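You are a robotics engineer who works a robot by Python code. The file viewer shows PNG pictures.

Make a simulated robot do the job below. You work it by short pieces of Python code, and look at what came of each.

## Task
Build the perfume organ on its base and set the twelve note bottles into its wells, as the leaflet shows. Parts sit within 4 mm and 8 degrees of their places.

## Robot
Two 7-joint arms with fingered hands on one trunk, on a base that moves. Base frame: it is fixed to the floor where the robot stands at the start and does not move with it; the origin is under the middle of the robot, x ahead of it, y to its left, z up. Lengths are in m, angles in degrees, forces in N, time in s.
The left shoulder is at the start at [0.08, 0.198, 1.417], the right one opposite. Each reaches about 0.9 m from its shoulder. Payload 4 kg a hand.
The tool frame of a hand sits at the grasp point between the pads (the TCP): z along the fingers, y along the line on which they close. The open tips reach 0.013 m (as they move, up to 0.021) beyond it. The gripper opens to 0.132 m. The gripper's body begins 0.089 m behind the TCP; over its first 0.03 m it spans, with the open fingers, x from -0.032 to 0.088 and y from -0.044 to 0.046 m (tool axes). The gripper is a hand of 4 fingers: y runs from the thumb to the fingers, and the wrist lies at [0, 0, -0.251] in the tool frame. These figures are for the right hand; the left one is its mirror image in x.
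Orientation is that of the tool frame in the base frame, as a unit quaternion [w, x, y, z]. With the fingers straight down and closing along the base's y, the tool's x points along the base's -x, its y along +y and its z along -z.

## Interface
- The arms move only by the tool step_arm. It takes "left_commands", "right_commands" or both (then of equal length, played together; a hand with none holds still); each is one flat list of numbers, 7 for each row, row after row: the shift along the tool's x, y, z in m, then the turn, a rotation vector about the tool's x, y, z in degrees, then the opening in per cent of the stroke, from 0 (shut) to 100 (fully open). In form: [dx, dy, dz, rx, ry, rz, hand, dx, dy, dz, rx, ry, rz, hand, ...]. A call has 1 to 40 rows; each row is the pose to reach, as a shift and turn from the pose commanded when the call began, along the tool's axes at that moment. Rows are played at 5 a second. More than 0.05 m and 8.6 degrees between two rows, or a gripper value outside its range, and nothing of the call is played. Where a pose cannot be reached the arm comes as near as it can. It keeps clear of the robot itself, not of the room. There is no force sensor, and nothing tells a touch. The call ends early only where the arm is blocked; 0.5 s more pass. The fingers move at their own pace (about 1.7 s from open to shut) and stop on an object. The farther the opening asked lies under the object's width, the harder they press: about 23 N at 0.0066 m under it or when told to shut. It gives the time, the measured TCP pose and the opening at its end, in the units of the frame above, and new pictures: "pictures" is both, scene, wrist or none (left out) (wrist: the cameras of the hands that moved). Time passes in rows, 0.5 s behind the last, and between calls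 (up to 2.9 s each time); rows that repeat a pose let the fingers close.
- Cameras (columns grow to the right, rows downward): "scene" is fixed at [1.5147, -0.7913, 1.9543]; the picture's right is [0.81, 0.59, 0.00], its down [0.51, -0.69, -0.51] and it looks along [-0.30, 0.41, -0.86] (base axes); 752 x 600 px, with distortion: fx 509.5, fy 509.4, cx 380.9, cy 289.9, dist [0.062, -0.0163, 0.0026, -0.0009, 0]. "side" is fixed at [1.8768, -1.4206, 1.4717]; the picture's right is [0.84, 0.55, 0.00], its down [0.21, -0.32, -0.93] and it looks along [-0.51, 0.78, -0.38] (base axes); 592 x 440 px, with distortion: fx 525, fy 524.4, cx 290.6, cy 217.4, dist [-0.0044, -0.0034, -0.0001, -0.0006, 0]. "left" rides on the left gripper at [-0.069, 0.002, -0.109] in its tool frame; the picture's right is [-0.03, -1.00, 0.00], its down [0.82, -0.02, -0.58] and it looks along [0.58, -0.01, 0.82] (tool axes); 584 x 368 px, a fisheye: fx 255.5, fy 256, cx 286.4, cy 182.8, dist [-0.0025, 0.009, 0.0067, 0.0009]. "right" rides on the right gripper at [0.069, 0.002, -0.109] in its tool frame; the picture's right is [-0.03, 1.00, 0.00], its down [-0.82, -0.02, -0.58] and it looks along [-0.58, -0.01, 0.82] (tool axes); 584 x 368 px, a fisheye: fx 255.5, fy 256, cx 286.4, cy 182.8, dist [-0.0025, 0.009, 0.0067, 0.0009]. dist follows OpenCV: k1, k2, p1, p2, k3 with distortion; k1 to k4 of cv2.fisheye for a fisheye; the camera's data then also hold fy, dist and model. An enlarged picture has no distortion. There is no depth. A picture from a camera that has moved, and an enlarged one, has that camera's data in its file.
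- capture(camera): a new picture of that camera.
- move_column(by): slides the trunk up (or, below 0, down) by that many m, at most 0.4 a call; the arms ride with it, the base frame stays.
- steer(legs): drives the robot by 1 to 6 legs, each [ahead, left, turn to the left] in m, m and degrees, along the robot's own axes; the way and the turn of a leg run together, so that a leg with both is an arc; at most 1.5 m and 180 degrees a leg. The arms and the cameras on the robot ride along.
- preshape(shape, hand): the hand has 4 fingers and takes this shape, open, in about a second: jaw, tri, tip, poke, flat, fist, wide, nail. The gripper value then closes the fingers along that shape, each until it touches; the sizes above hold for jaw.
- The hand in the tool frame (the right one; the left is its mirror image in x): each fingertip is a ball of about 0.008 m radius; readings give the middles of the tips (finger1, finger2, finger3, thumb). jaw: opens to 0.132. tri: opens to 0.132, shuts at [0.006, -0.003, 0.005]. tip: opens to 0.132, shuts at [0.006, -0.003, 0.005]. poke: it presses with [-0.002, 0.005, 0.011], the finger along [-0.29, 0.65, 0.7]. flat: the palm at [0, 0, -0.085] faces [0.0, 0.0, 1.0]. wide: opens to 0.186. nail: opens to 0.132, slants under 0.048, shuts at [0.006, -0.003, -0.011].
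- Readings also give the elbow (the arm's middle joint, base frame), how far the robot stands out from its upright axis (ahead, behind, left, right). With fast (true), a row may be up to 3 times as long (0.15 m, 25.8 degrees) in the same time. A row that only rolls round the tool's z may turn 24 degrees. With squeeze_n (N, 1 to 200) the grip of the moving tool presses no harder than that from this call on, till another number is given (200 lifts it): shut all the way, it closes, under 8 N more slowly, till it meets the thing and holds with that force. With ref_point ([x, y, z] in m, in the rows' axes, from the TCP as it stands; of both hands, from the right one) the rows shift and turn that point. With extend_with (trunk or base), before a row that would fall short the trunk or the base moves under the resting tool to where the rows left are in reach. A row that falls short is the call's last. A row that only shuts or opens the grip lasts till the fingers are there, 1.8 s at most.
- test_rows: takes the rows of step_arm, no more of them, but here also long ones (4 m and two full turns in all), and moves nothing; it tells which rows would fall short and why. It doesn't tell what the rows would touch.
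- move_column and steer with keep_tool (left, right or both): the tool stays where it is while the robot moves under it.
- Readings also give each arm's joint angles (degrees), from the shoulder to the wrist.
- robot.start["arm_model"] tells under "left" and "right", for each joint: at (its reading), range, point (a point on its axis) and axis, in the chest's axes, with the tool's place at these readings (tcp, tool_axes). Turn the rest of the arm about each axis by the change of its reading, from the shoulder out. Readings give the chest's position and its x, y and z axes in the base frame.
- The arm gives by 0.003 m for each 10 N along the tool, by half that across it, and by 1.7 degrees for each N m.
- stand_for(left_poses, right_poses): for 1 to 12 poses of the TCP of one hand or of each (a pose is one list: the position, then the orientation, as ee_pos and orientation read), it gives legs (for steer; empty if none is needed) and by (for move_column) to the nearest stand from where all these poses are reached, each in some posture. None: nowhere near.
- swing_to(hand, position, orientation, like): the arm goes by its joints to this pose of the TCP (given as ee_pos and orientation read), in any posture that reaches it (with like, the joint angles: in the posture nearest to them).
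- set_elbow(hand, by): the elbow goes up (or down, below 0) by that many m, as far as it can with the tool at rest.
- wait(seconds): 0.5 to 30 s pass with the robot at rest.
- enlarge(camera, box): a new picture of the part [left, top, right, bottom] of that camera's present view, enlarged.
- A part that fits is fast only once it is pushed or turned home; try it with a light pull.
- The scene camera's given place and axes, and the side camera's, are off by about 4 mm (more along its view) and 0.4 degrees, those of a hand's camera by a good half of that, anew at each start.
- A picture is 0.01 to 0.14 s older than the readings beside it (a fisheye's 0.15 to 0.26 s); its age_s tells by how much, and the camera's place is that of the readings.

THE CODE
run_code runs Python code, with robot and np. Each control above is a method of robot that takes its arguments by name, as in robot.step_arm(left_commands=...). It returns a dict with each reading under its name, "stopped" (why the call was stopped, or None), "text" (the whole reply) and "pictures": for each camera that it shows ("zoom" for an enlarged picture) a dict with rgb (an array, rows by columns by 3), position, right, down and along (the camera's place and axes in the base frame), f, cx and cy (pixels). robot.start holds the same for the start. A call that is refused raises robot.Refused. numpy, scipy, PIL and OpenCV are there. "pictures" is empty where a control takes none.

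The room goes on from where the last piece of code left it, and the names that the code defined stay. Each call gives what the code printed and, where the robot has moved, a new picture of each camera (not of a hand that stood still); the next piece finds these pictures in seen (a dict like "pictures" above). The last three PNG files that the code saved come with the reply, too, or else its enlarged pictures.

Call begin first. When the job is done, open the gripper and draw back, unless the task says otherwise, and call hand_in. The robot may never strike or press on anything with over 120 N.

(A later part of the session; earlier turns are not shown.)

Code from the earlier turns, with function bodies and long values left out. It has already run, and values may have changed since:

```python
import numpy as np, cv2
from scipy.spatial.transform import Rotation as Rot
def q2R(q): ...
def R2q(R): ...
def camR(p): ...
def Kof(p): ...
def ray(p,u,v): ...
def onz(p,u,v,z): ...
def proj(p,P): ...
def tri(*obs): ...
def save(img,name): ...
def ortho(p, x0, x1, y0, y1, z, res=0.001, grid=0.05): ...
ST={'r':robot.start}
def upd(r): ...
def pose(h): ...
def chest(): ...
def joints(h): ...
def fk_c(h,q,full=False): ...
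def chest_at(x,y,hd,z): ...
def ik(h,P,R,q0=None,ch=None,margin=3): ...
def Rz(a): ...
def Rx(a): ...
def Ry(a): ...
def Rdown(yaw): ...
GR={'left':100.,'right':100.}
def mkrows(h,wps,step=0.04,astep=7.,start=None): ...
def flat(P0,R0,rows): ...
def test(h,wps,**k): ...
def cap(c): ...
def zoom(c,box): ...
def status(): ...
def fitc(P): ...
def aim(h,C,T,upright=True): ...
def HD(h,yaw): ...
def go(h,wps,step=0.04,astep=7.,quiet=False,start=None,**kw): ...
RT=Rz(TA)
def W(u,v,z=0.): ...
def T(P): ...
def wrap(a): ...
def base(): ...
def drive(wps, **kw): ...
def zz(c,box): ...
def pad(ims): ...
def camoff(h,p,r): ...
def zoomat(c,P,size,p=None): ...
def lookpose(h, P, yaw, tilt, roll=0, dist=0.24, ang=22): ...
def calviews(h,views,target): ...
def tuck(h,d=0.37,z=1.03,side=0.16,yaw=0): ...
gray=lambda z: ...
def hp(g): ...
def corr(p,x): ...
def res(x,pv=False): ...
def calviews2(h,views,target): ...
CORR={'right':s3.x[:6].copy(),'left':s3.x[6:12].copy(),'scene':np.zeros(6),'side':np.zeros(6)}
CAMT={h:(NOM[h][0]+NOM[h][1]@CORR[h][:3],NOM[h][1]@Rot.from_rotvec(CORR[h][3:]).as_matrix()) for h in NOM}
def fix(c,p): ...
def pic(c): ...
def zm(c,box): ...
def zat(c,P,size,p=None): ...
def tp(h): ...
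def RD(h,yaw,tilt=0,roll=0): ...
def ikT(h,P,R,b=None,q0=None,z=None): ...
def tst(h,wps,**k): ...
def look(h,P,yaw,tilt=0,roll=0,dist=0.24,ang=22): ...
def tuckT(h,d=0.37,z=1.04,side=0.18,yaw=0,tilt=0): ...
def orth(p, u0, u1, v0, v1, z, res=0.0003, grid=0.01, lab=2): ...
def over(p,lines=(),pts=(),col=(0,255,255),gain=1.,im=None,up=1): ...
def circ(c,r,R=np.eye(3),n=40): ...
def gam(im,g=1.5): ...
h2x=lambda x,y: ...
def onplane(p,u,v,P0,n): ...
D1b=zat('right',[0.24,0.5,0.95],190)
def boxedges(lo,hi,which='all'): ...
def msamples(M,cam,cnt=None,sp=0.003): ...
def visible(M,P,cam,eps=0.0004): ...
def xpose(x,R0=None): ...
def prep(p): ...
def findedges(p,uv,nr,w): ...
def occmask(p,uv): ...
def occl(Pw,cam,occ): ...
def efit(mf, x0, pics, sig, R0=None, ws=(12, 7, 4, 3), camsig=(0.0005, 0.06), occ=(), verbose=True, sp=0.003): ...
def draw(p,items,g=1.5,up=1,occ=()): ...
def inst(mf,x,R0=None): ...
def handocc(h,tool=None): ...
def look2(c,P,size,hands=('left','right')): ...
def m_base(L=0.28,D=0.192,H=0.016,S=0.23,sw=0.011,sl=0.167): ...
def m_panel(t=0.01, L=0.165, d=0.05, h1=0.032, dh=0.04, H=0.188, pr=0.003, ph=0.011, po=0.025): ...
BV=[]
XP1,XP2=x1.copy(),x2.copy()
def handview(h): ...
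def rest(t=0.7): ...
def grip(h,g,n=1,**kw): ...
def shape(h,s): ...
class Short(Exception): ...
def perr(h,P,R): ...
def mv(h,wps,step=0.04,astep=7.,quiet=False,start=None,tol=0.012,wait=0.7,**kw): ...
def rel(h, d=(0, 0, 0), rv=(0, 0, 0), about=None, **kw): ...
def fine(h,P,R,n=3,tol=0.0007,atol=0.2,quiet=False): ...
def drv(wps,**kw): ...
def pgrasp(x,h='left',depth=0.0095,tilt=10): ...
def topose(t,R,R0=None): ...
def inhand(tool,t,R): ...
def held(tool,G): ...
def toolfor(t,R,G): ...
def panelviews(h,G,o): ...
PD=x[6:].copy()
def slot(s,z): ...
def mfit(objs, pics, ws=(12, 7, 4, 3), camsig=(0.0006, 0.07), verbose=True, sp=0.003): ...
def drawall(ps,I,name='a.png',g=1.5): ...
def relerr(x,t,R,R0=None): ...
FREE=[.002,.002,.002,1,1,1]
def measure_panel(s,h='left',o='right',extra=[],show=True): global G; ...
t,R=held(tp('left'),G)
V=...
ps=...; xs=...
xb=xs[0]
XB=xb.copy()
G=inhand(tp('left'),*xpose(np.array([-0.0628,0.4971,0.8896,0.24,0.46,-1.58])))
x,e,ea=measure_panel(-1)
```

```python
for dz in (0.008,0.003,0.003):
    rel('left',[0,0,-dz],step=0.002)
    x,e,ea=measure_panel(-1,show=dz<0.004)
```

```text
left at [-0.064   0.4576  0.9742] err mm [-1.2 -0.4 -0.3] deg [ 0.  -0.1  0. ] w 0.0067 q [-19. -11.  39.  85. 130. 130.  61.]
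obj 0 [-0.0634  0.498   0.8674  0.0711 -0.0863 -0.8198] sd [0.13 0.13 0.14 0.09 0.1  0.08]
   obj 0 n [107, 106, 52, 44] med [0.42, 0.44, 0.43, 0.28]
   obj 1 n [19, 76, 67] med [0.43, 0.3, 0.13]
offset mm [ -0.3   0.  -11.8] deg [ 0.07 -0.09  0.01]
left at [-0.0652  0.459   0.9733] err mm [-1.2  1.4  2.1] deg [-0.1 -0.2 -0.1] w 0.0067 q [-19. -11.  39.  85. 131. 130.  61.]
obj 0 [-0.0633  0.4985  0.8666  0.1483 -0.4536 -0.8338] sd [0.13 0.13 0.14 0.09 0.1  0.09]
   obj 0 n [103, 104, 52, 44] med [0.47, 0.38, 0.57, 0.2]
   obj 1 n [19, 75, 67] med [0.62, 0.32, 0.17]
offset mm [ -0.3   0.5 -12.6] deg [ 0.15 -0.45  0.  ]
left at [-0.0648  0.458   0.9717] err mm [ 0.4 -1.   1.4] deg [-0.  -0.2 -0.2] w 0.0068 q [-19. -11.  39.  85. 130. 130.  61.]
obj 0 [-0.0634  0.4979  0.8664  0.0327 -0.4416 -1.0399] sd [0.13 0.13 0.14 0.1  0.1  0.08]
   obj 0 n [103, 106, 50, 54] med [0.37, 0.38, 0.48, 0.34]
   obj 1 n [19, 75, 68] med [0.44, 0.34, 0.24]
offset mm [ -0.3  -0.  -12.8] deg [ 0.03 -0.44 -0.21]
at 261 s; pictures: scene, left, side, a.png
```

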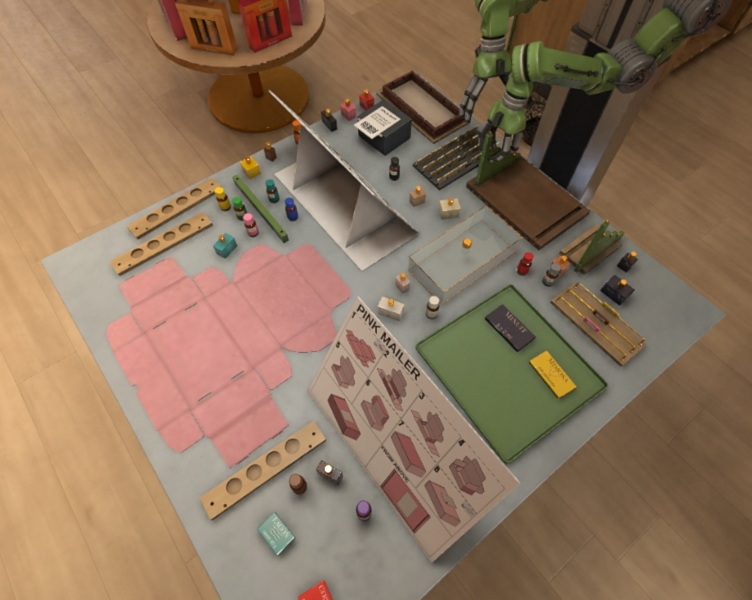

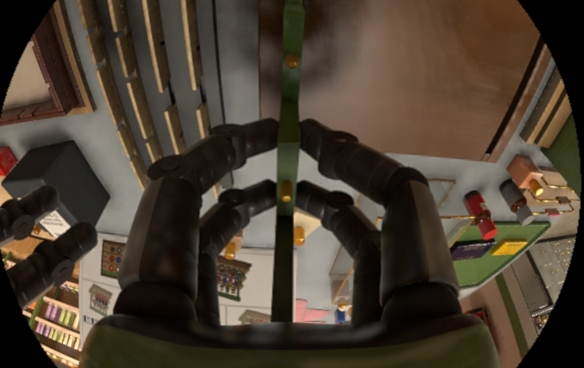

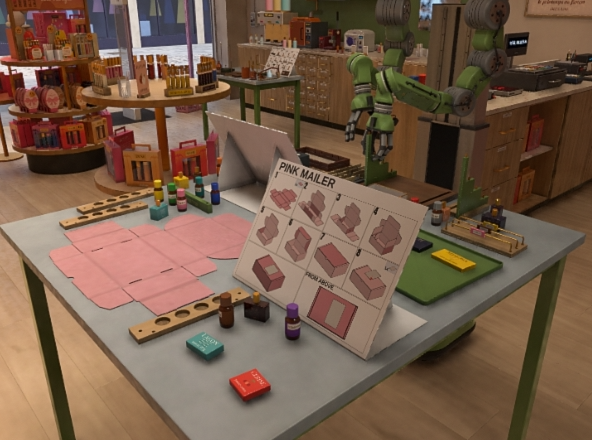

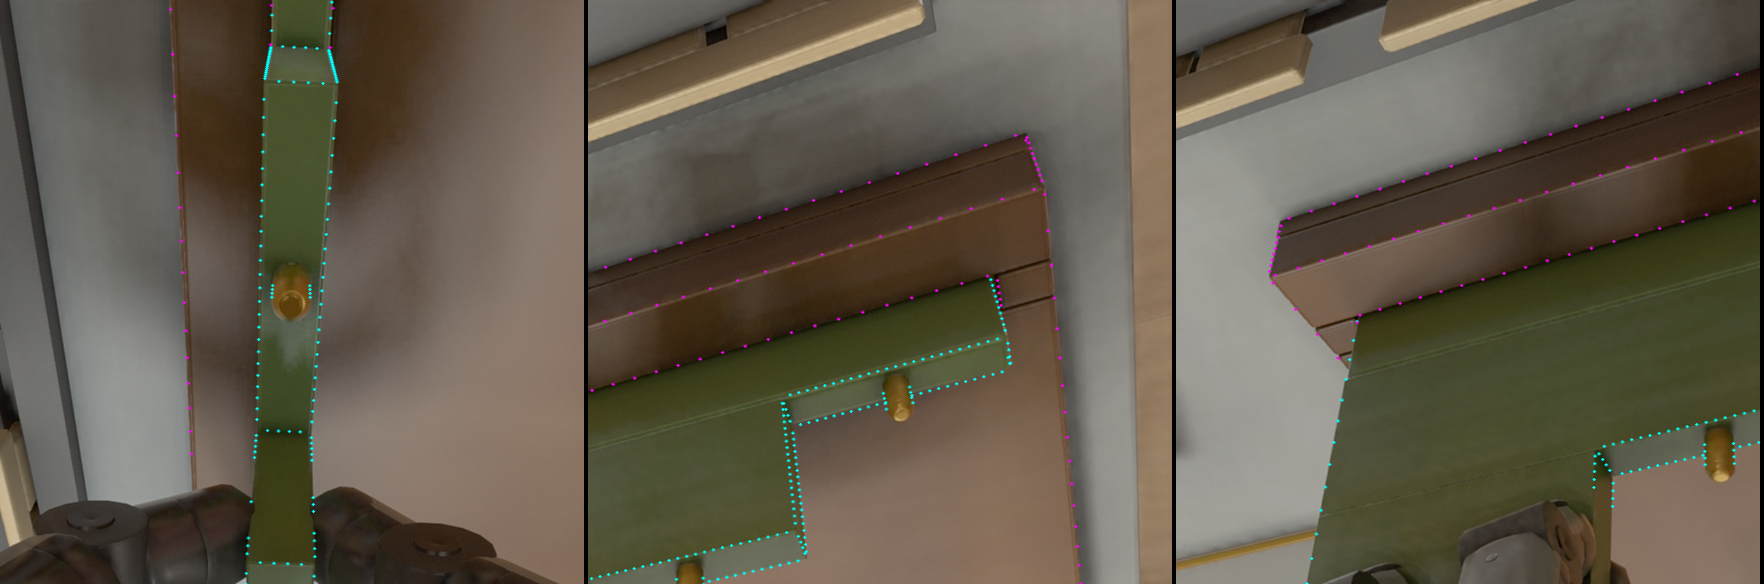

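```python
for dz in (0.005,0.002):
    rel('left',[0.0005,0,dz],step=0.002)
    x,e,ea=measure_panel(-1,show=False)
```

```text
left at [-0.0657  0.4571  0.9728] err mm [-1.4 -0.9 -3.9] deg [0.2 0.1 0.1] w 0.0067 q [-19. -11.  39.  85. 130. 130.  60.]
obj 0 [-0.0636  0.4978  0.8669  0.0867  0.1197 -1.0303] sd [0.13 0.13 0.14 0.1  0.1  0.08]
   obj 0 n [107, 107, 51, 53] med [0.37, 0.39, 0.4, 0.32]
   obj 1 n [19, 77, 67] med [0.81, 0.32, 0.16]
offset mm [ -0.5  -0.1 -12.3] deg [ 0.09  0.12 -0.2 ]
left at [-0.0644  0.4565  0.9748] err mm [ 0.8 -0.5 -0. ] deg [ 0.1 -0.1  0.1] w 0.0067 q [-19. -11.  39.  85. 130. 131.  60.]
obj 0 [-0.063   0.498   0.8689  0.2617  0.139  -0.948 ] sd [0.13 0.13 0.13 0.09 0.1  0.08]
   obj 0 n [106, 108, 51, 57] med [0.38, 0.35, 0.53, 0.45]
   obj 1 n [34, 77, 66] med [0.72, 0.27, 0.12]
offset mm [  0.    0.  -10.3] deg [ 0.26  0.14 -0.11]
at 264 s; pictures: scene, side, 736_zoom.png, 740_zoom.png, 744_zoom.png
```

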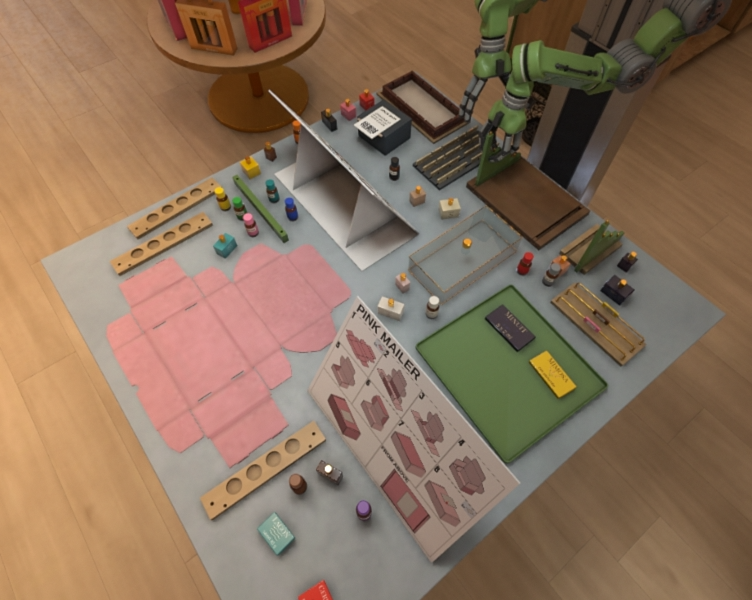

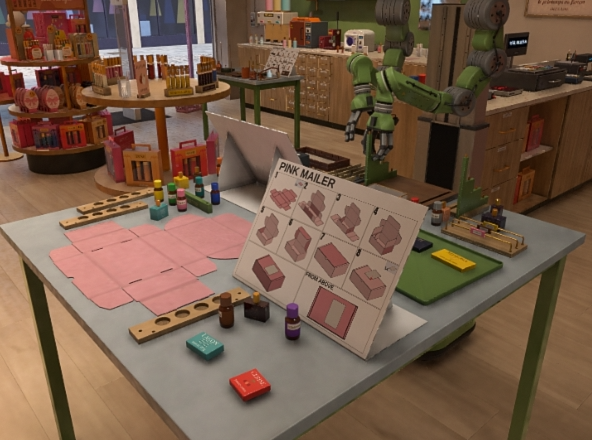

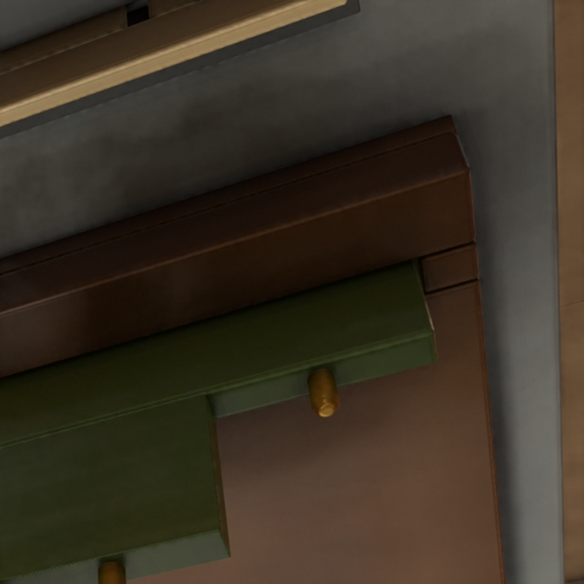

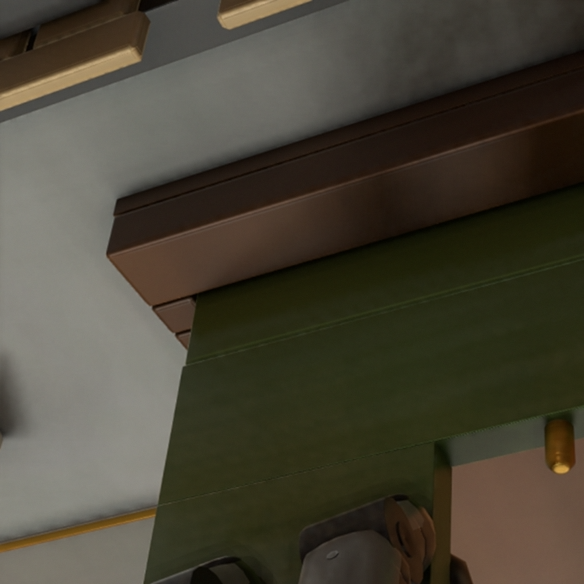

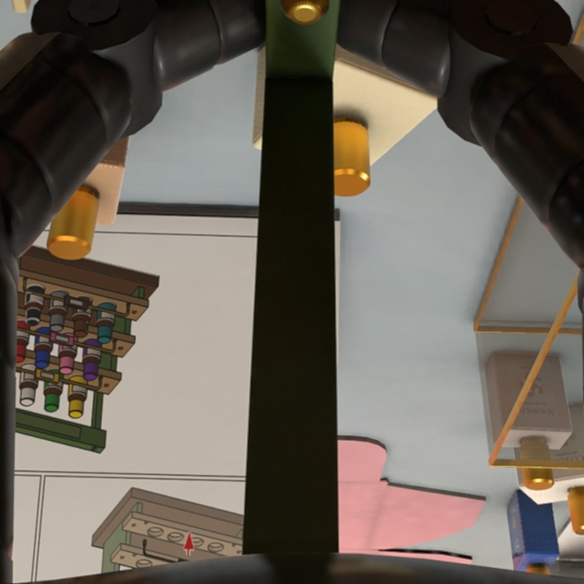

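```python
rel('left',[0,0,-0.003],step=0.002)
x,e,ea=measure_panel(-1,show=False)
rel('left',[0,0,-0.009],step=0.002)
x,e,ea=measure_panel(-1,show=False)
rel('left',[0,0,0.008],step=0.002)
x,e,ea=measure_panel(-1,show=True)
```

```text
left at [-0.0627  0.4578  0.9727] err mm [1.7 1.3 0.9] deg [-0.  0. -0.] w 0.0067 q [-19. -11.  39.  85. 130. 130.  60.]
obj 0 [-0.063   0.4983  0.8667  0.0623  0.2851 -0.9764] sd [0.13 0.13 0.14 0.1  0.1  0.08]
   obj 0 n [106, 109, 50, 54] med [0.31, 0.48, 0.56, 0.44]
   obj 1 n [34, 76, 67] med [0.53, 0.3, 0.13]
offset mm [  0.    0.4 -12.5] deg [ 0.06  0.28 -0.14]
left at [-0.0629  0.4576  0.9734] err mm [-0.2 -0.2  9.7] deg [-0.5  0.1 -0.1] w 0.0075 q [-19. -11.  38.  85. 131. 129.  61.]
obj 0 [-0.063   0.4981  0.8664  0.0879  0.0959 -0.9505] sd [0.13 0.14 0.14 0.1  0.1  0.09]
   obj 0 n [104, 103, 52, 54] med [0.5, 0.47, 0.59, 0.31]
   obj 1 n [33, 77, 67] med [0.62, 0.24, 0.23]
offset mm [  0.1   0.1 -12.8] deg [ 0.09  0.1  -0.12]
left at [-0.0636  0.458   0.9739] err mm [-0.7  0.4 -7.5] deg [ 0.5 -0.   0.1] w 0.0072 q [-19. -11.  39.  85. 130. 130.  60.]
obj 0 [-0.0631  0.498   0.8667 -0.0177  0.4207 -0.9743] sd [0.13 0.13 0.14 0.09 0.1  0.09]
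   obj 0 n [107, 109, 55, 54] med [0.3, 0.5, 0.59, 0.39]
   obj 1 n [35, 76, 67] med [0.54, 0.35, 0.23]
offset mm [ -0.1   0.  -12.5] deg [-0.01  0.42 -0.14]
at 269 s; pictures: scene, side, a.png
```

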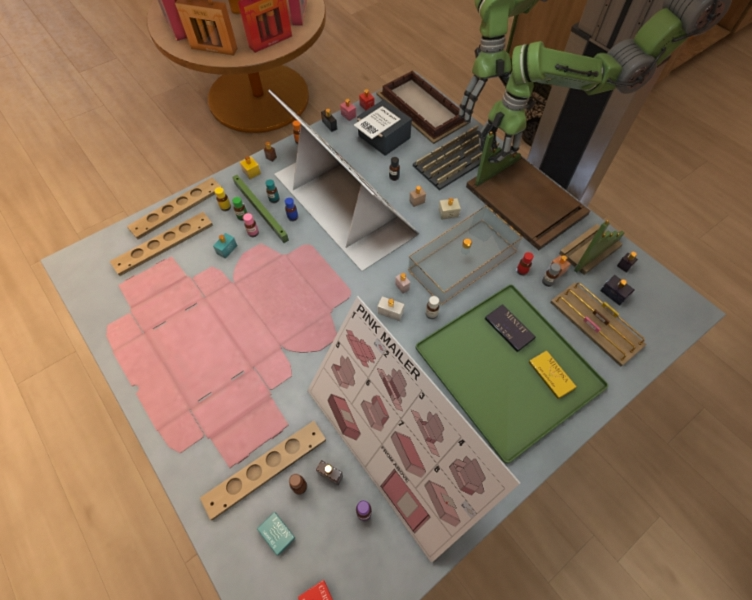

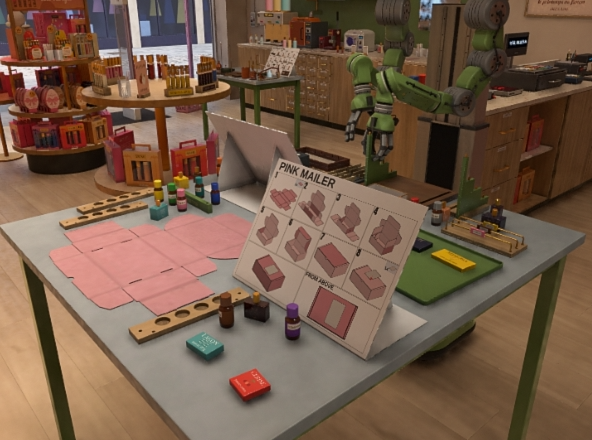

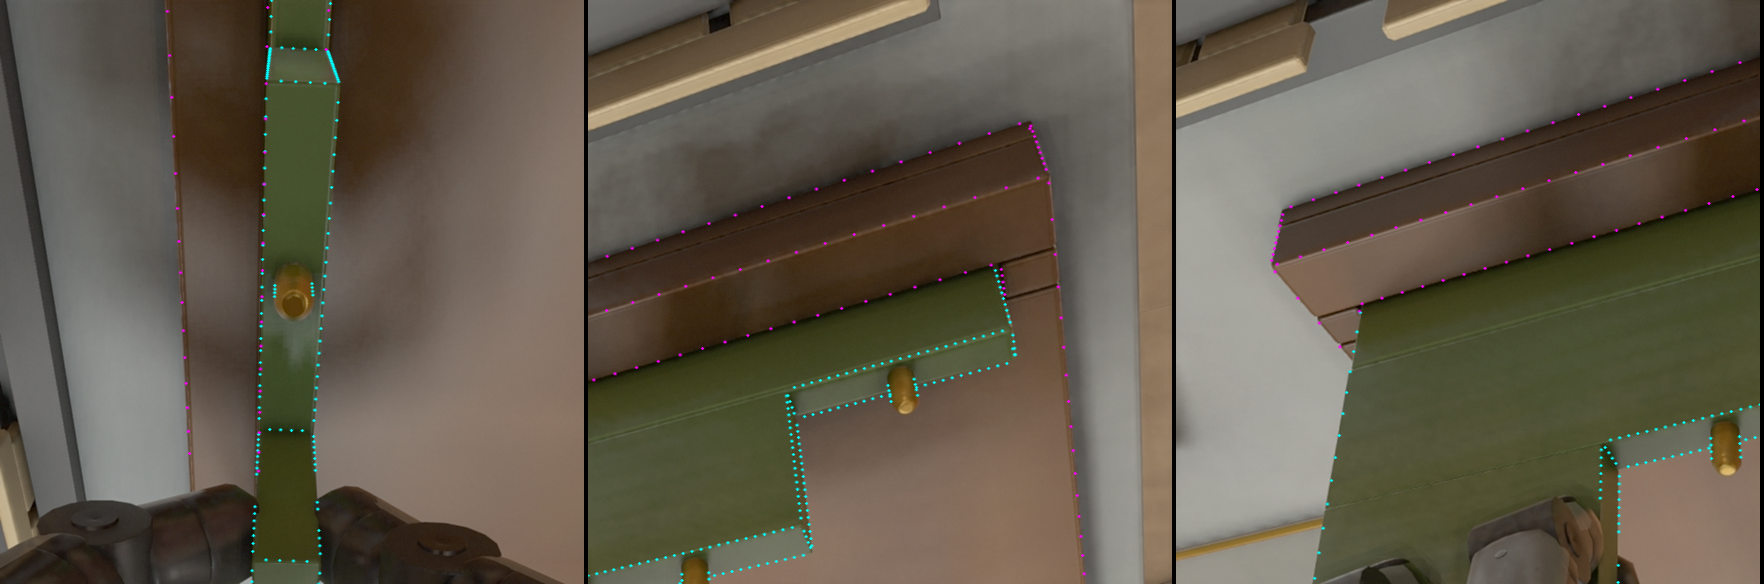

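```python
print(grip('left',25))
P,R=tp('left'); mv('left',[(P-R[:,2]*0.04,R),(P-R[:,2]*0.04+[0,0.07,0.01],R)],step=0.015)
V=[look2('left',x[:3]+[0,0.03,0.05],130),look2('left',x[:3]+[0,-0.06,0.14],130),look2('right',x[:3]+[0,0.05,0.02],110),look2('right',x[:3]+[0,-0.05,0.1],150)]
xs,ps=mfit([(m_panel,x,FREE),(m_base,XB,None)],V); XR=xs[0]; print(relerr(XR,*slot(-1,0)))
drawall([ps[0],ps[1],ps[3]],[inst(m_panel,XR),inst(m_base,XB)])
```

```text
(0.0338, [[-0.0173, 0.0238, 0.0049], [0.0181, 0.025, 0.0055], [0.0187, -0.025, 0.0056], [-0.0177, -0.024, 0.0059]])
left at [-0.0619  0.5347  1.0212] err mm [ 2.2  0.4 -0. ] deg [-0.   0.   0.1] w 0.0338 q [-24. -28.  51.  97. 118. 146.  53.]
obj 0 [-0.0629  0.4979  0.8666 -0.004   0.0077 -0.8951] sd [0.11 0.12 0.13 0.08 0.08 0.07]
   obj 0 n [135, 137, 120, 182] med [0.59, 0.31, 0.36, 0.26]
   obj 1 n [59, 77, 46] med [0.53, 0.31, 0.21]
(array([ 0.0001, -0.    , -0.0126]), array([-0.004 ,  0.0078, -0.0605]))
at 274 s; pictures: scene, left, side, a.png
```

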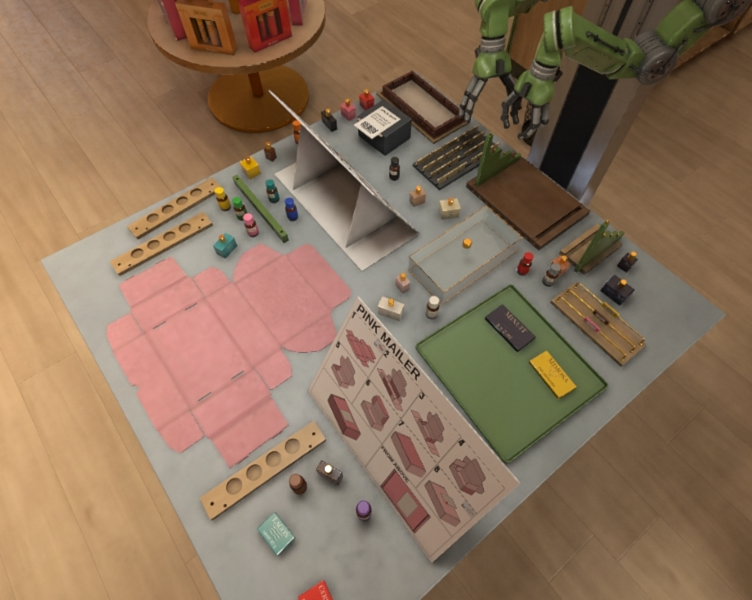

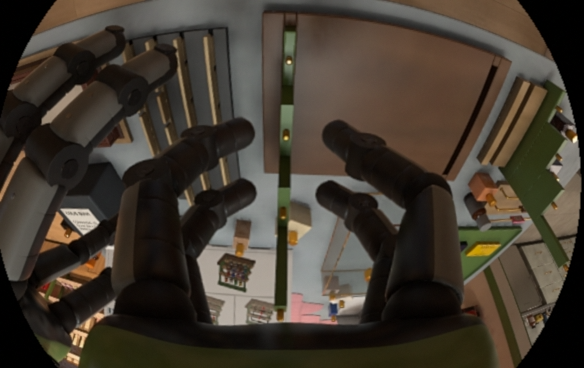

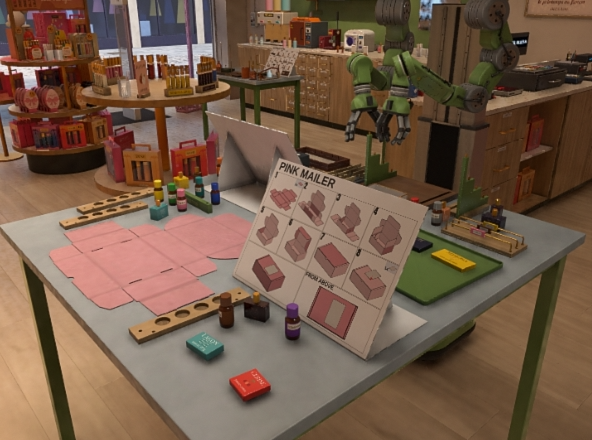

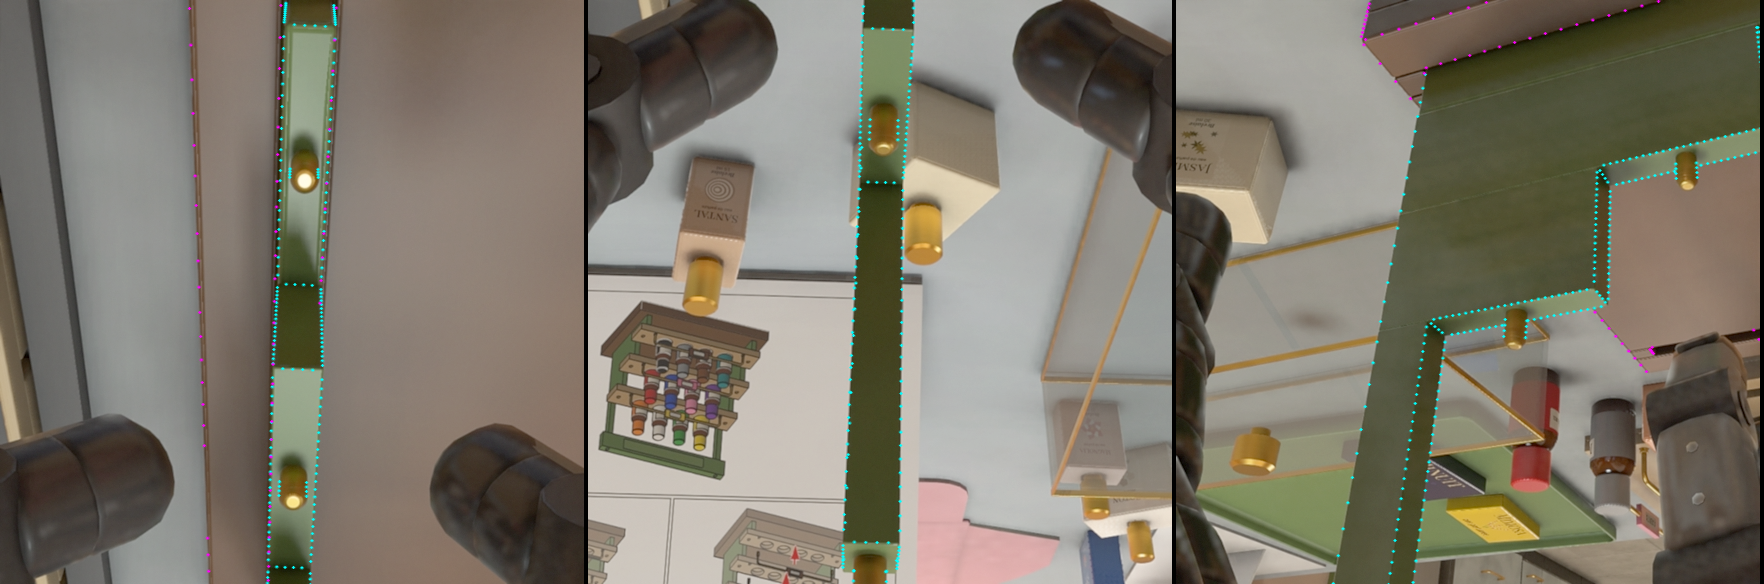

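```python
mv('left',[([0.05,0.58,1.04],RD('left',-90,10))],quiet=True)
mv('right',[([-0.2,0.6,1.04],RD('right',-30,20))],quiet=True)
drv([(0.06,0.93,-90)])
XP2[6:]=PD; XP2[2]+=0.0027
Pg,Rg=pgrasp(XP2,depth=0.0115); print(Pg)
mv('left',[(Pg-Rg[:,2]*0.05+[0,0.06,0.005],Rg)])
P,R=look('right',[0.29,0.48,0.96],-20,tilt=25,dist=0.33,ang=35); print(P); mv('right',[(P,R)])
V=[look2('left',XP2[:3]+[0,0.03,0.05],130),look2('left',XP2[:3]+[0,-0.06,0.14],130),look2('right',XP2[:3]+[0,0.0,0.1],170)]
xs,ps=mfit([(m_panel,XP2,FREE)],V); print(xs[0][:6]-XP2[:6]); XP2=xs[0]
Pg,Rg=pgrasp(XP2,depth=0.0115)
mv('left',[(Pg-Rg[:,2]*0.03,Rg)],step=0.02); fine('left',Pg-Rg[:,2]*0.03,Rg,n=1)
a=look2('left',Pg,150); drawall([a,ps[2]],[inst(m_panel,XP2)])
```

```text
base [  0.0581   0.9275 -89.75  ]
[0.2932 0.4617 0.9708]
left at [0.2954 0.5303 1.0277] err mm [ 2.1 -0.1  2.7] deg [0.  0.1 0.4] w 0.0338 q [  7. -38.  60.  97. 126. 142.  27.]
[0.1204 0.54   1.0549]
right at [0.119  0.5415 1.0579] err mm [-1.4  1.5  3. ] deg [ 0.  -0.2 -0.3] w 0.132 q [-30. -31.  63.  90. 151. 127.  11.]
obj 0 [ 0.2936  0.502   0.8643  0.0153  0.0998 -0.8721] sd [0.49 0.49 0.46 0.09 0.09 0.09]
   obj 0 n [157, 139, 323] med [0.6, 0.28, 0.26]
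[-0.0004  0.0008 -0.0002  0.0562  0.1685  0.0263]
left at [0.291  0.4697 1.0001] err mm [-2.3  2.1  0. ] deg [ 0.1 -0.1 -0.3] w 0.0338 q [  6. -23.  53.  87. 130. 136.  32.]
left fine err mm [-0.5 -2.8 -0.4] deg [-0.03 -0.02 -0.16]
at 289 s; pictures: scene, right, left, side, a.png
```

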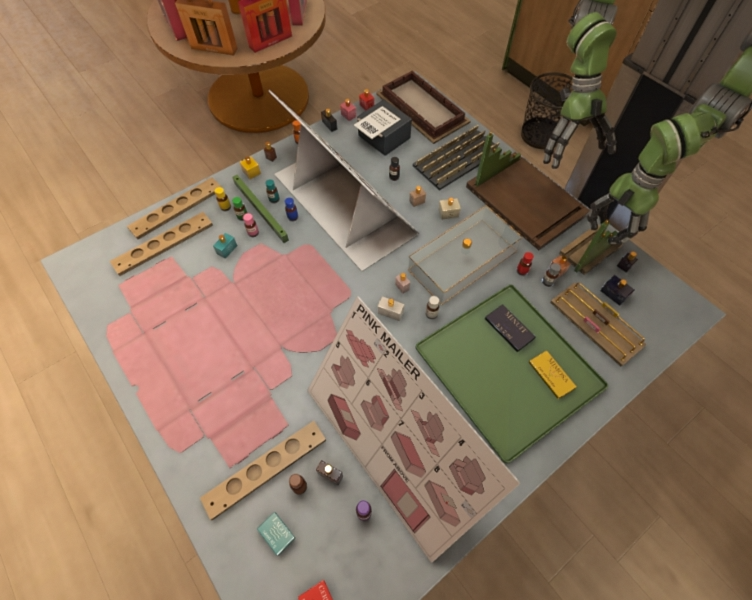

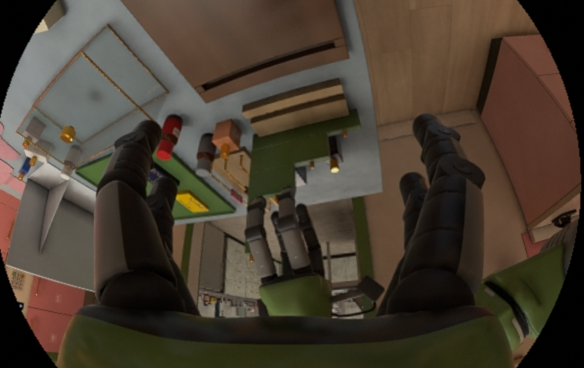

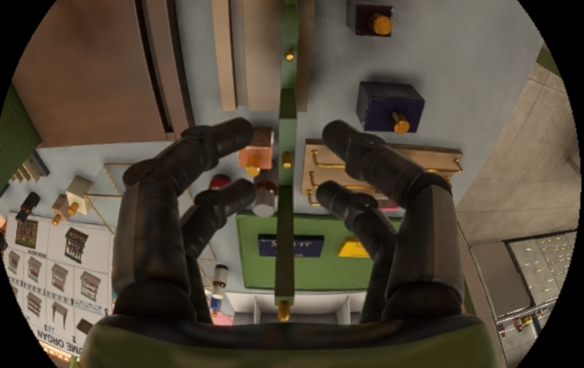

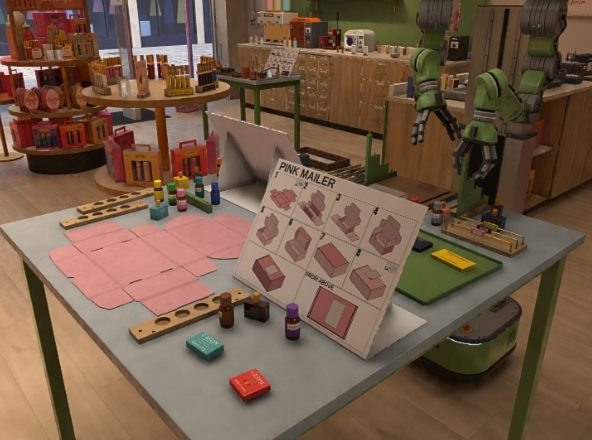

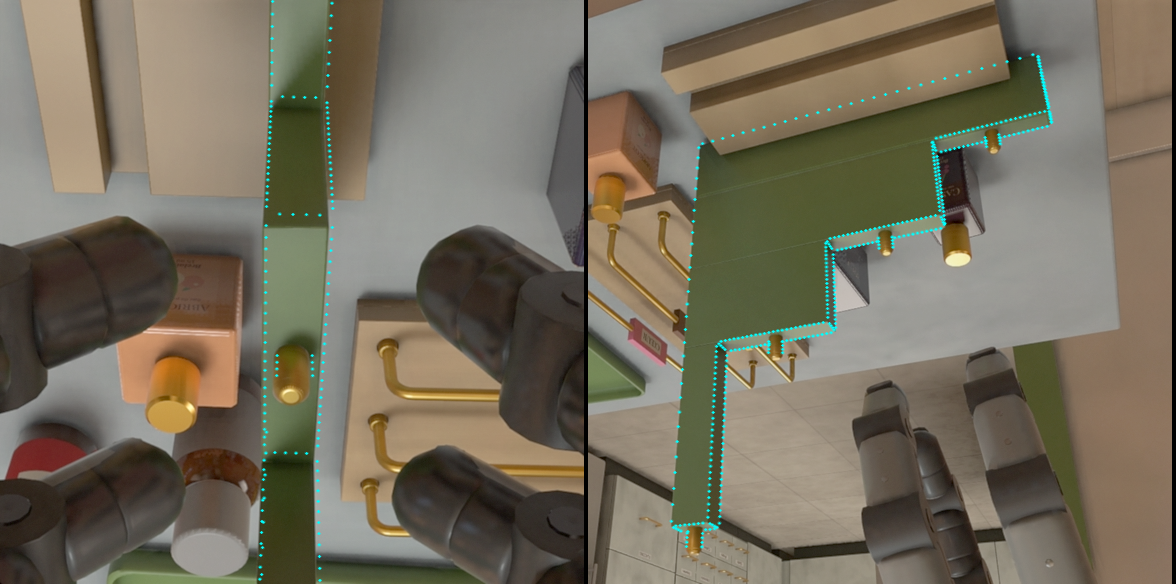

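```python
h9=r'''
KF={}
def rawfix(c,p):
    q=corr(p,CORR[c]); q['position']=T(q['position'])
    for k in ('right','down','along'): q[k]=q[k]@RT
    q['cam']=c
    if c in CAMT:
        R=camR(q)@CAMT[c][1].T; q['tool']=(q['position']-R@CAMT[c][0],R)
    return q
def rawtp(h):
    P,R=rawfix(h,cap(h))['tool']; r=ST['r']; P2=T(r[h+'_ee_pos']); R2=RT.T@q2R(r[h+'_orientation'])
    if np.linalg.norm(P-P2)>0.006: return P,R
    return 0.6*P+0.4*P2, R@Rot.from_rotvec(0.3*Rot.from_matrix(R.T@R2).as_rotvec()).as_matrix()
def kreset(h=None):
    for hh in ([h] if h else ['left','right']):
        P,R=rawtp(hh); KF[hh]=dict(P=P,R=R,vp=0.0007**2,vr=0.07**2,free=True)
def kupd(h,P,R,sp=0.0007,sr=0.07):
    k=KF[h]; a=k['vp']/(k['vp']+sp**2); b=k['vr']/(k['vr']+sr**2)
    k['P']=k['P']+a*(P-k['P']); k['R']=k['R']@Rot.from_rotvec(b*Rot.from_matrix(k['R'].T@R).as_rotvec()).as_matrix(); k['vp']*=1-a; k['vr']*=1-b
def tp(h): return KF[h]['P'].copy(),KF[h]['R'].copy()
def fix(c,p):
    q=rawfix(c,p)
    if c in KF and KF[c]['free']:
        P,R=tp(c)
        if np.linalg.norm(P-q['tool'][0])<0.0045:
            q['position']=P+R@CAMT[c][0]; q['right'],q['down'],q['along']=(R@CAMT[c][1]).T; q['tool']=(P,R)
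        else: print('note: %s pose differs from the filter by'%c,np.round((q['tool'][0]-P)*1000,1))
    return q
def perr(h,P,R):
    p,r=tp(h); return p-P,np.degrees(Rot.from_matrix(r@R.T).as_rotvec())
def mv(h,wps,step=0.04,astep=7.,quiet=False,start=None,tol=0.012,wait=0.7,contact=False,**kw):
    S=S00=tp(h)
    rows=mkrows(h,wps,step,astep,start=S)
    while rows:
        P0,R0=S; n=0
        while n<min(40,len(rows)) and np.degrees(Rot.from_matrix(R0.T@rows[n][1]).magnitude())<130: n+=1
        part=rows[:n]; rows=rows[n:]; cmd={h+'_commands':flat(P0,R0,part)}
        t=robot.test_rows(**cmd)['text'].split('\n')[0]
        if 'every row is in reach' not in t:
            if S is not S00: rest(); kreset(h)
            raise Short('not moved: '+t)
        r=upd(robot.step_arm(**cmd,**kw)); GR[h]=part[-1][2]; S=part[-1][:2]
        if r.get('stopped') or 'out of reach' in r['text']: rest(); kreset(h); raise Short(r['text'])
    if wait: r=rest(wait)
    k=KF[h]; d=np.linalg.norm(S[0]-S00[0]); an=np.degrees(Rot.from_matrix(S[1].T@S00[1]).magnitude())
    k['P'],k['R']=S[0].copy(),S[1].copy(); k['vp']+=0.00025**2+(0.006*d)**2+(an*0.00003)**2; k['vr']+=0.06**2+(0.01*an)**2+(d*1.5)**2
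    P,R=rawtp(h); e=P-S[0]; ea=np.degrees(Rot.from_matrix(R@S[1].T).as_rotvec()); k['free']=not contact
    if not contact: kupd(h,P,R)
    o='left' if h=='right' else 'right'
    if KF[o]['free']: KF[o]['vp']+=0.0002**2+(0.002*d)**2; KF[o]['vr']+=0.02**2+(d*.3)**2
    if not quiet: print(h,'at',P,'err mm',np.round(e*1000,1),'deg',np.round(ea,1),'w',r[h+'_grip_width'],'q',np.round(r[h+'_joint angles']))
    if np.linalg.norm(e)>tol or np.linalg.norm(ea)>3: raise Short('off by %s %s'%(e,ea))
    return e
def rel(h,d=(0,0,0),rv=(0,0,0),about=None,**kw):
    P,R=tp(h); Q=Rot.from_rotvec(np.radians(rv)).as_matrix(); c=P if about is None else np.array(about)
    return mv(h,[(c+Q@(P-c)+np.array(d),Q@R)],**kw)
def drv(wps,**kw):
    ok=drive(wps,**kw); rest(0.9); kreset()
    if not ok: raise Short('drive stopped')
def kvis(ps,sp=0.0003):
    done=set()
    for p in ps:
        c=p['cam']
        if c in KF and c not in done and KF[c]['free']: kupd(c,*p['tool'],sp=sp,sr=0.1); done.add(c)
'''
open('/workdir/h9.py','w').write(h9); exec(h9); kreset()
a=look2('left',Pg,150); a2=look2('left',XP2[:3]+[0,0.03,0.05],130)
xs,ps=mfit([(m_panel,XP2,None)],[a,a2],camsig=(0.0015,0.07),ws=(16,10,5,3)); print(ps[0]['tool'][0]-tp('left')[0]); kvis(ps)
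mv('left',[(Pg,Rg)],step=0.008)
print(grip('left',0,squeeze_n=20))
G=inhand(tp('left'),*xpose(XP2))
rel('left',[0,0,0.04],step=0.006)
V,x=panelviews('left',G,'right')
xs,ps=mfit([(m_panel,x,[.003,.003,.003,2,2,2])],V,ws=(16,10,6,3)); x=xs[0]
G=inhand(ps[0]['tool'],*xpose(x)); drawall(ps[:3],[inst(m_panel,x)])
```

```text
obj 0 n [113, 118] med [0.41, 0.46]
[ 0.0003  0.0023 -0.0007]
left at [0.2937 0.4614 0.9703] err mm [ 0.5 -1.  -0.2] deg [-0.1 -0.  -0.2] w 0.0338 q [  6. -20.  47.  86. 135. 130.  37.]
(0.0064, [[-0.0181, 0.0123, 0.0042], [0.0179, 0.0112, 0.0048], [0.0183, -0.0093, 0.004], [-0.018, -0.008, 0.0045]])
left at [0.2938 0.46   1.0113] err mm [ 0.5 -2.1  0.9] deg [ 0.1 -0.   0.3] w 0.0064 q [  6. -22.  54.  85. 128. 139.  31.]
obj 0 [ 0.2931  0.5002  0.9052 -0.8463 -1.1269  0.6476] sd [0.48 0.48 0.46 0.09 0.08 0.08]
   obj 0 n [94, 59, 178, 175] med [0.38, 0.47, 0.27, 0.21]
at 295 s; pictures: scene, left, side, a.png
```

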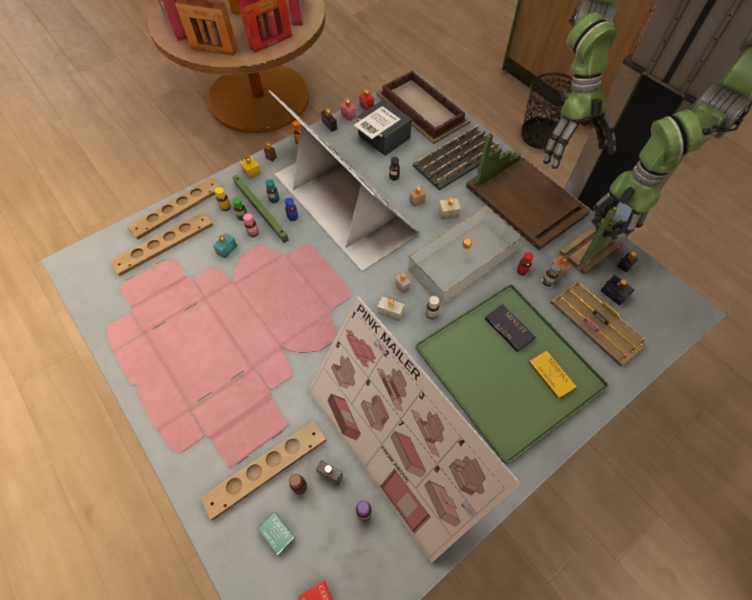

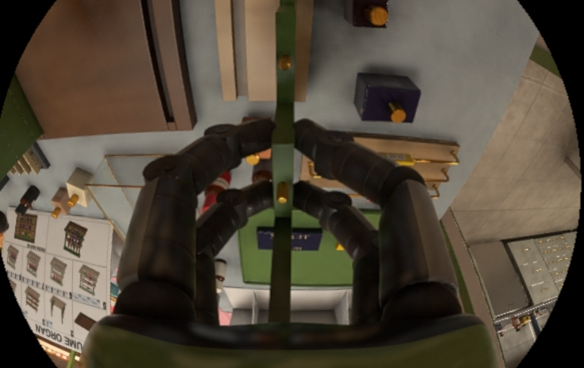

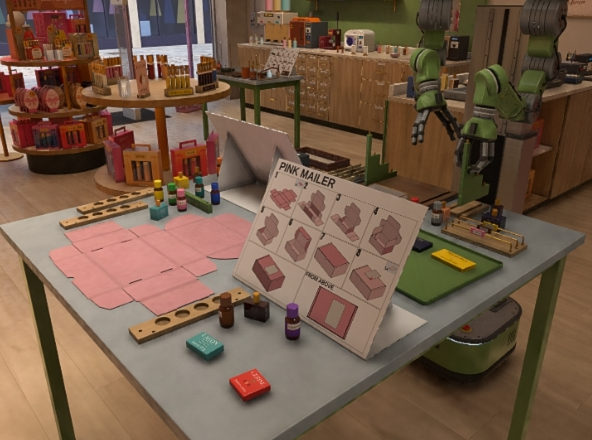

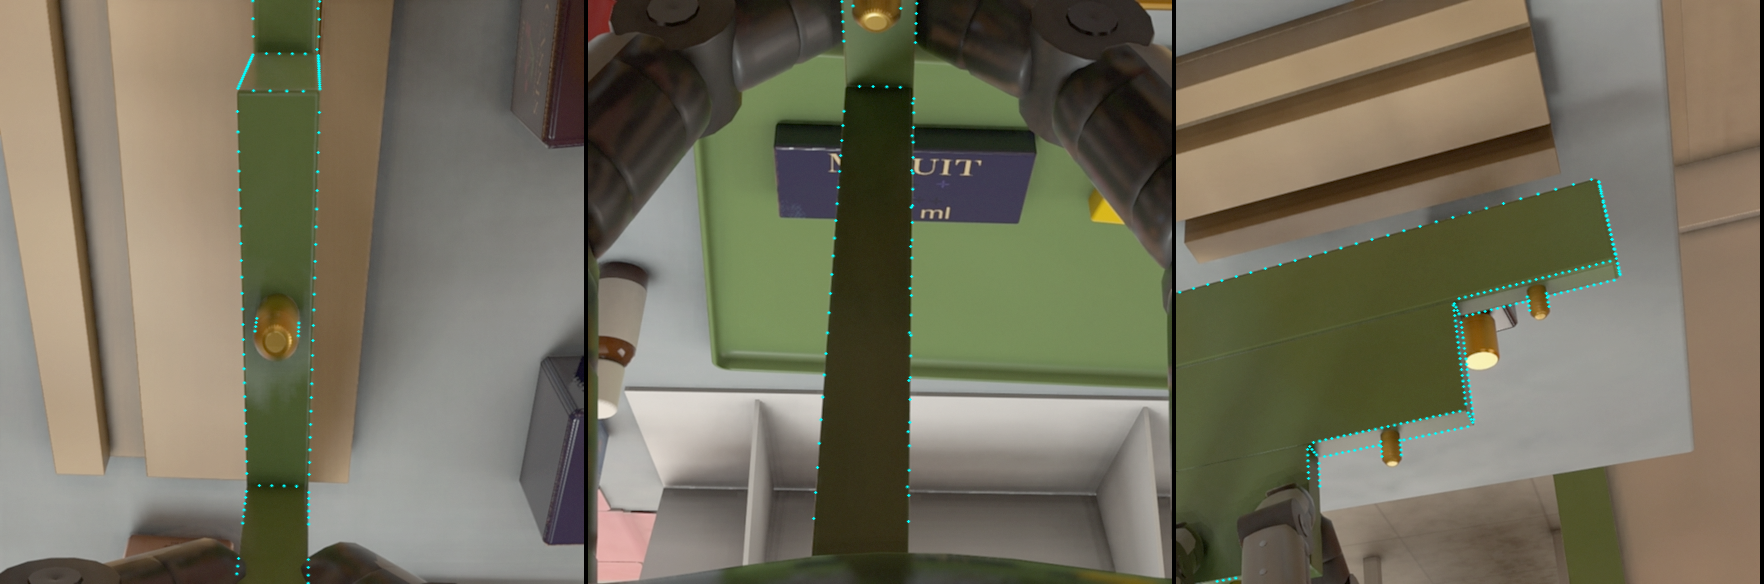

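```python
P,R=look('right',slot(1,0.02)[0],-20,tilt=20,dist=0.29,ang=27); print(P); mv('right',[(P,R)])
P,R=toolfor(*slot(1,0.028),G); mv('left',[(P,R)],step=0.02)
P,R=toolfor(*slot(1,0.010),G); mv('left',[(P,R)],step=0.01)
x,e,ea=measure_panel(1,show=False)
rel('left',np.array([0,0,0.004])-e,-ea,about=x[:3])
x,e,ea=measure_panel(1)
```

```text
[0.0604 0.5316 1.0179]
right at [0.0611 0.5298 1.0191] err mm [ 0.6 -1.8  1.2] deg [ 0.1 -0.2  0.3] w 0.132 q [-22. -34.  62.  87. 150. 128.   1.]
left at [0.1677 0.4529 1.0105] err mm [-0.4 -1.2 -1.2] deg [-0.3 -0.3  0.3] w 0.007 q [-14. -16.  51.  84. 125. 140.  48.]
left at [0.1684 0.4533 0.9932] err mm [ 0.3 -0.7 -0.5] deg [ 0.2  0.1 -0.2] w 0.0069 q [-13. -16.  48.  84. 128. 136.  49.]
obj 0 [ 0.1665  0.4949  0.8892  0.7331 -0.0072 -0.5235] sd [0.11 0.12 0.14 0.08 0.07 0.07]
   obj 0 n [122, 118, 70, 55] med [0.45, 0.49, 0.39, 0.31]
   obj 1 n [36, 32, 31] med [0.36, 0.15, 0.09]
offset mm [-0.4  0.3 10. ] deg [ 0.73 -0.01  0.31]
left at [0.1687 0.4543 0.9881] err mm [ 0.3 -0.5  0.1] deg [ 0.1 -0.2  0.2] w 0.0069 q [-13. -16.  46.  85. 130. 134.  51.]
obj 0 [ 0.1674  0.4948  0.8828  0.125  -0.1351 -0.5965] sd [0.1  0.11 0.13 0.08 0.07 0.07]
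   obj 0 n [120, 123, 72, 55] med [0.48, 0.47, 0.38, 0.24]
   obj 1 n [35, 33, 29] med [0.54, 0.25, 0.09]
offset mm [0.5 0.2 3.6] deg [ 0.12 -0.14  0.24]
at 303 s; pictures: scene, right, left, side, a.png
```

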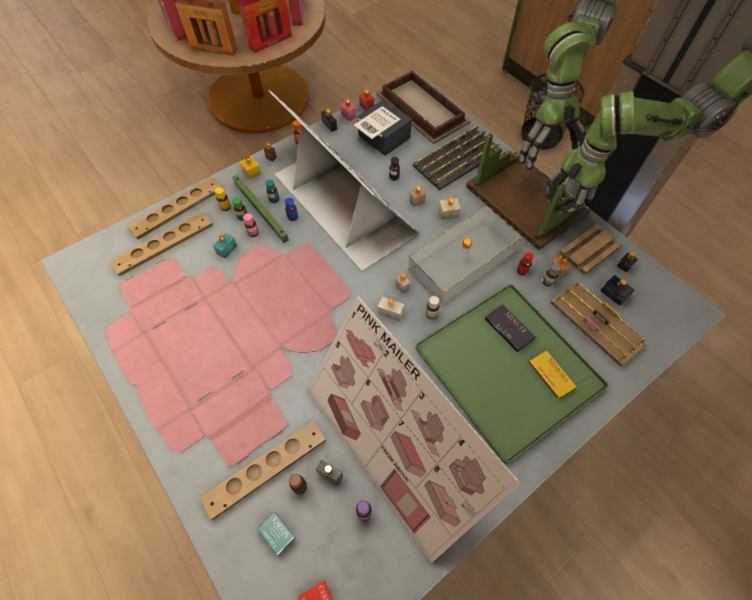

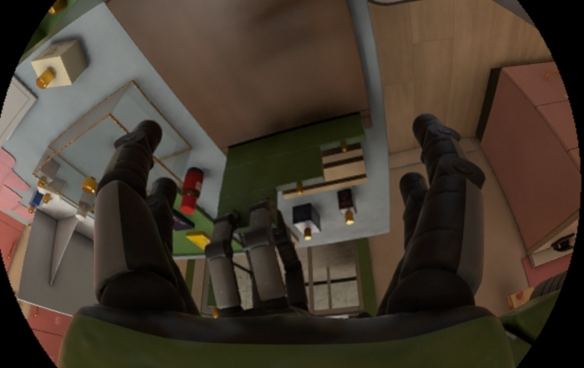

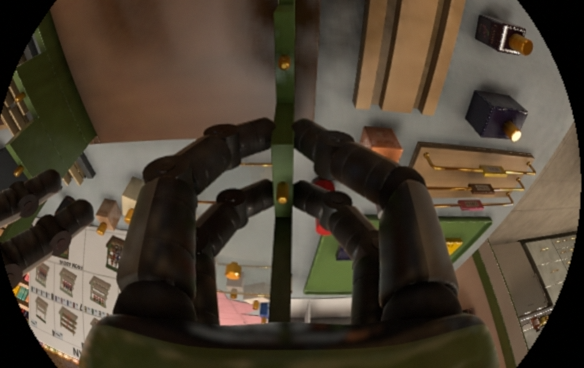

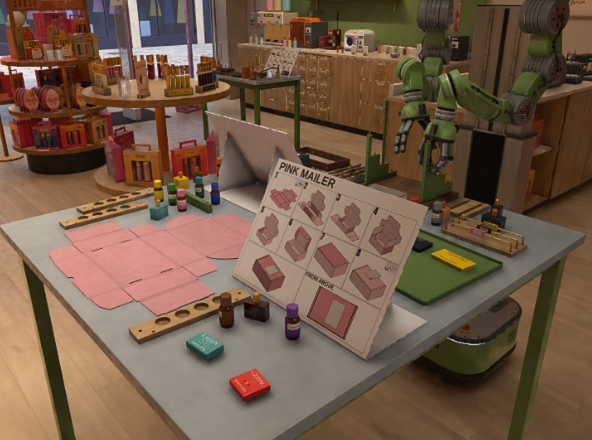

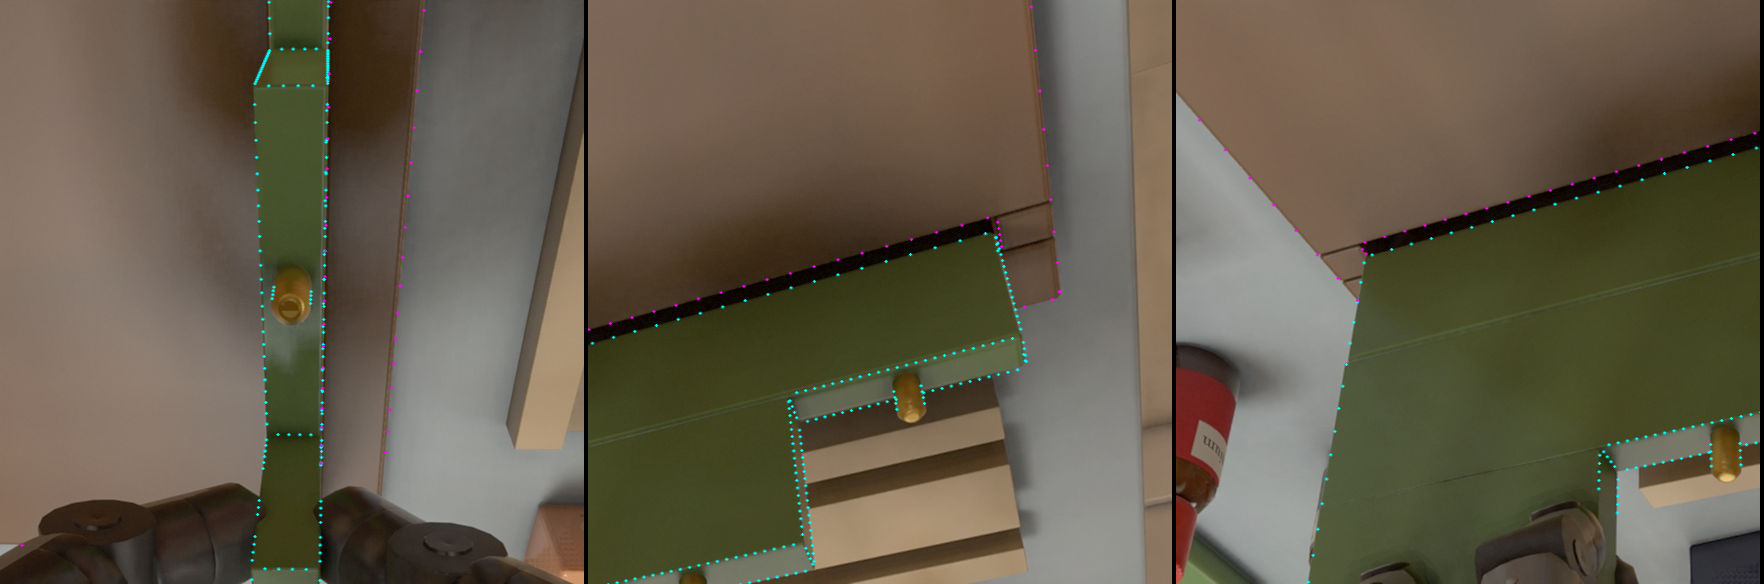

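```python
rel('left',[-0.0004,-0.0001,-0.007],[0,0.05,-0.18],about=x[:3],step=0.002,contact=True)
x,e,ea=measure_panel(1,show=False)
if e[2]<-0.002:
    rel('left',[0,0,-0.0125-e[2]-0.004],step=0.002,contact=True)
    x,e,ea=measure_panel(1,show=False)
    rel('left',[0,0,0.0035],step=0.002,contact=True)
    x,e,ea=measure_panel(1)
```

```text
left at [0.1681 0.4542 0.9825] err mm [-0.  -0.2  1.4] deg [ 0.2 -0.1 -0.2] w 0.0069 q [-14. -16.  45.  85. 131. 133.  51.]
obj 0 [ 0.167   0.4954  0.8778  0.525   0.037  -1.0657] sd [0.14 0.13 0.16 0.09 0.1  0.08]
   obj 0 n [99, 103, 51, 58] med [0.36, 0.4, 0.79, 0.34]
   obj 1 n [33, 34, 28] med [0.72, 0.14, 0.17]
offset mm [ 0.1  0.8 -1.4] deg [ 0.53  0.03 -0.23]
at 305 s; pictures: scene, left, side, 956_zoom.png, 958_zoom.png, 960_zoom.png
```

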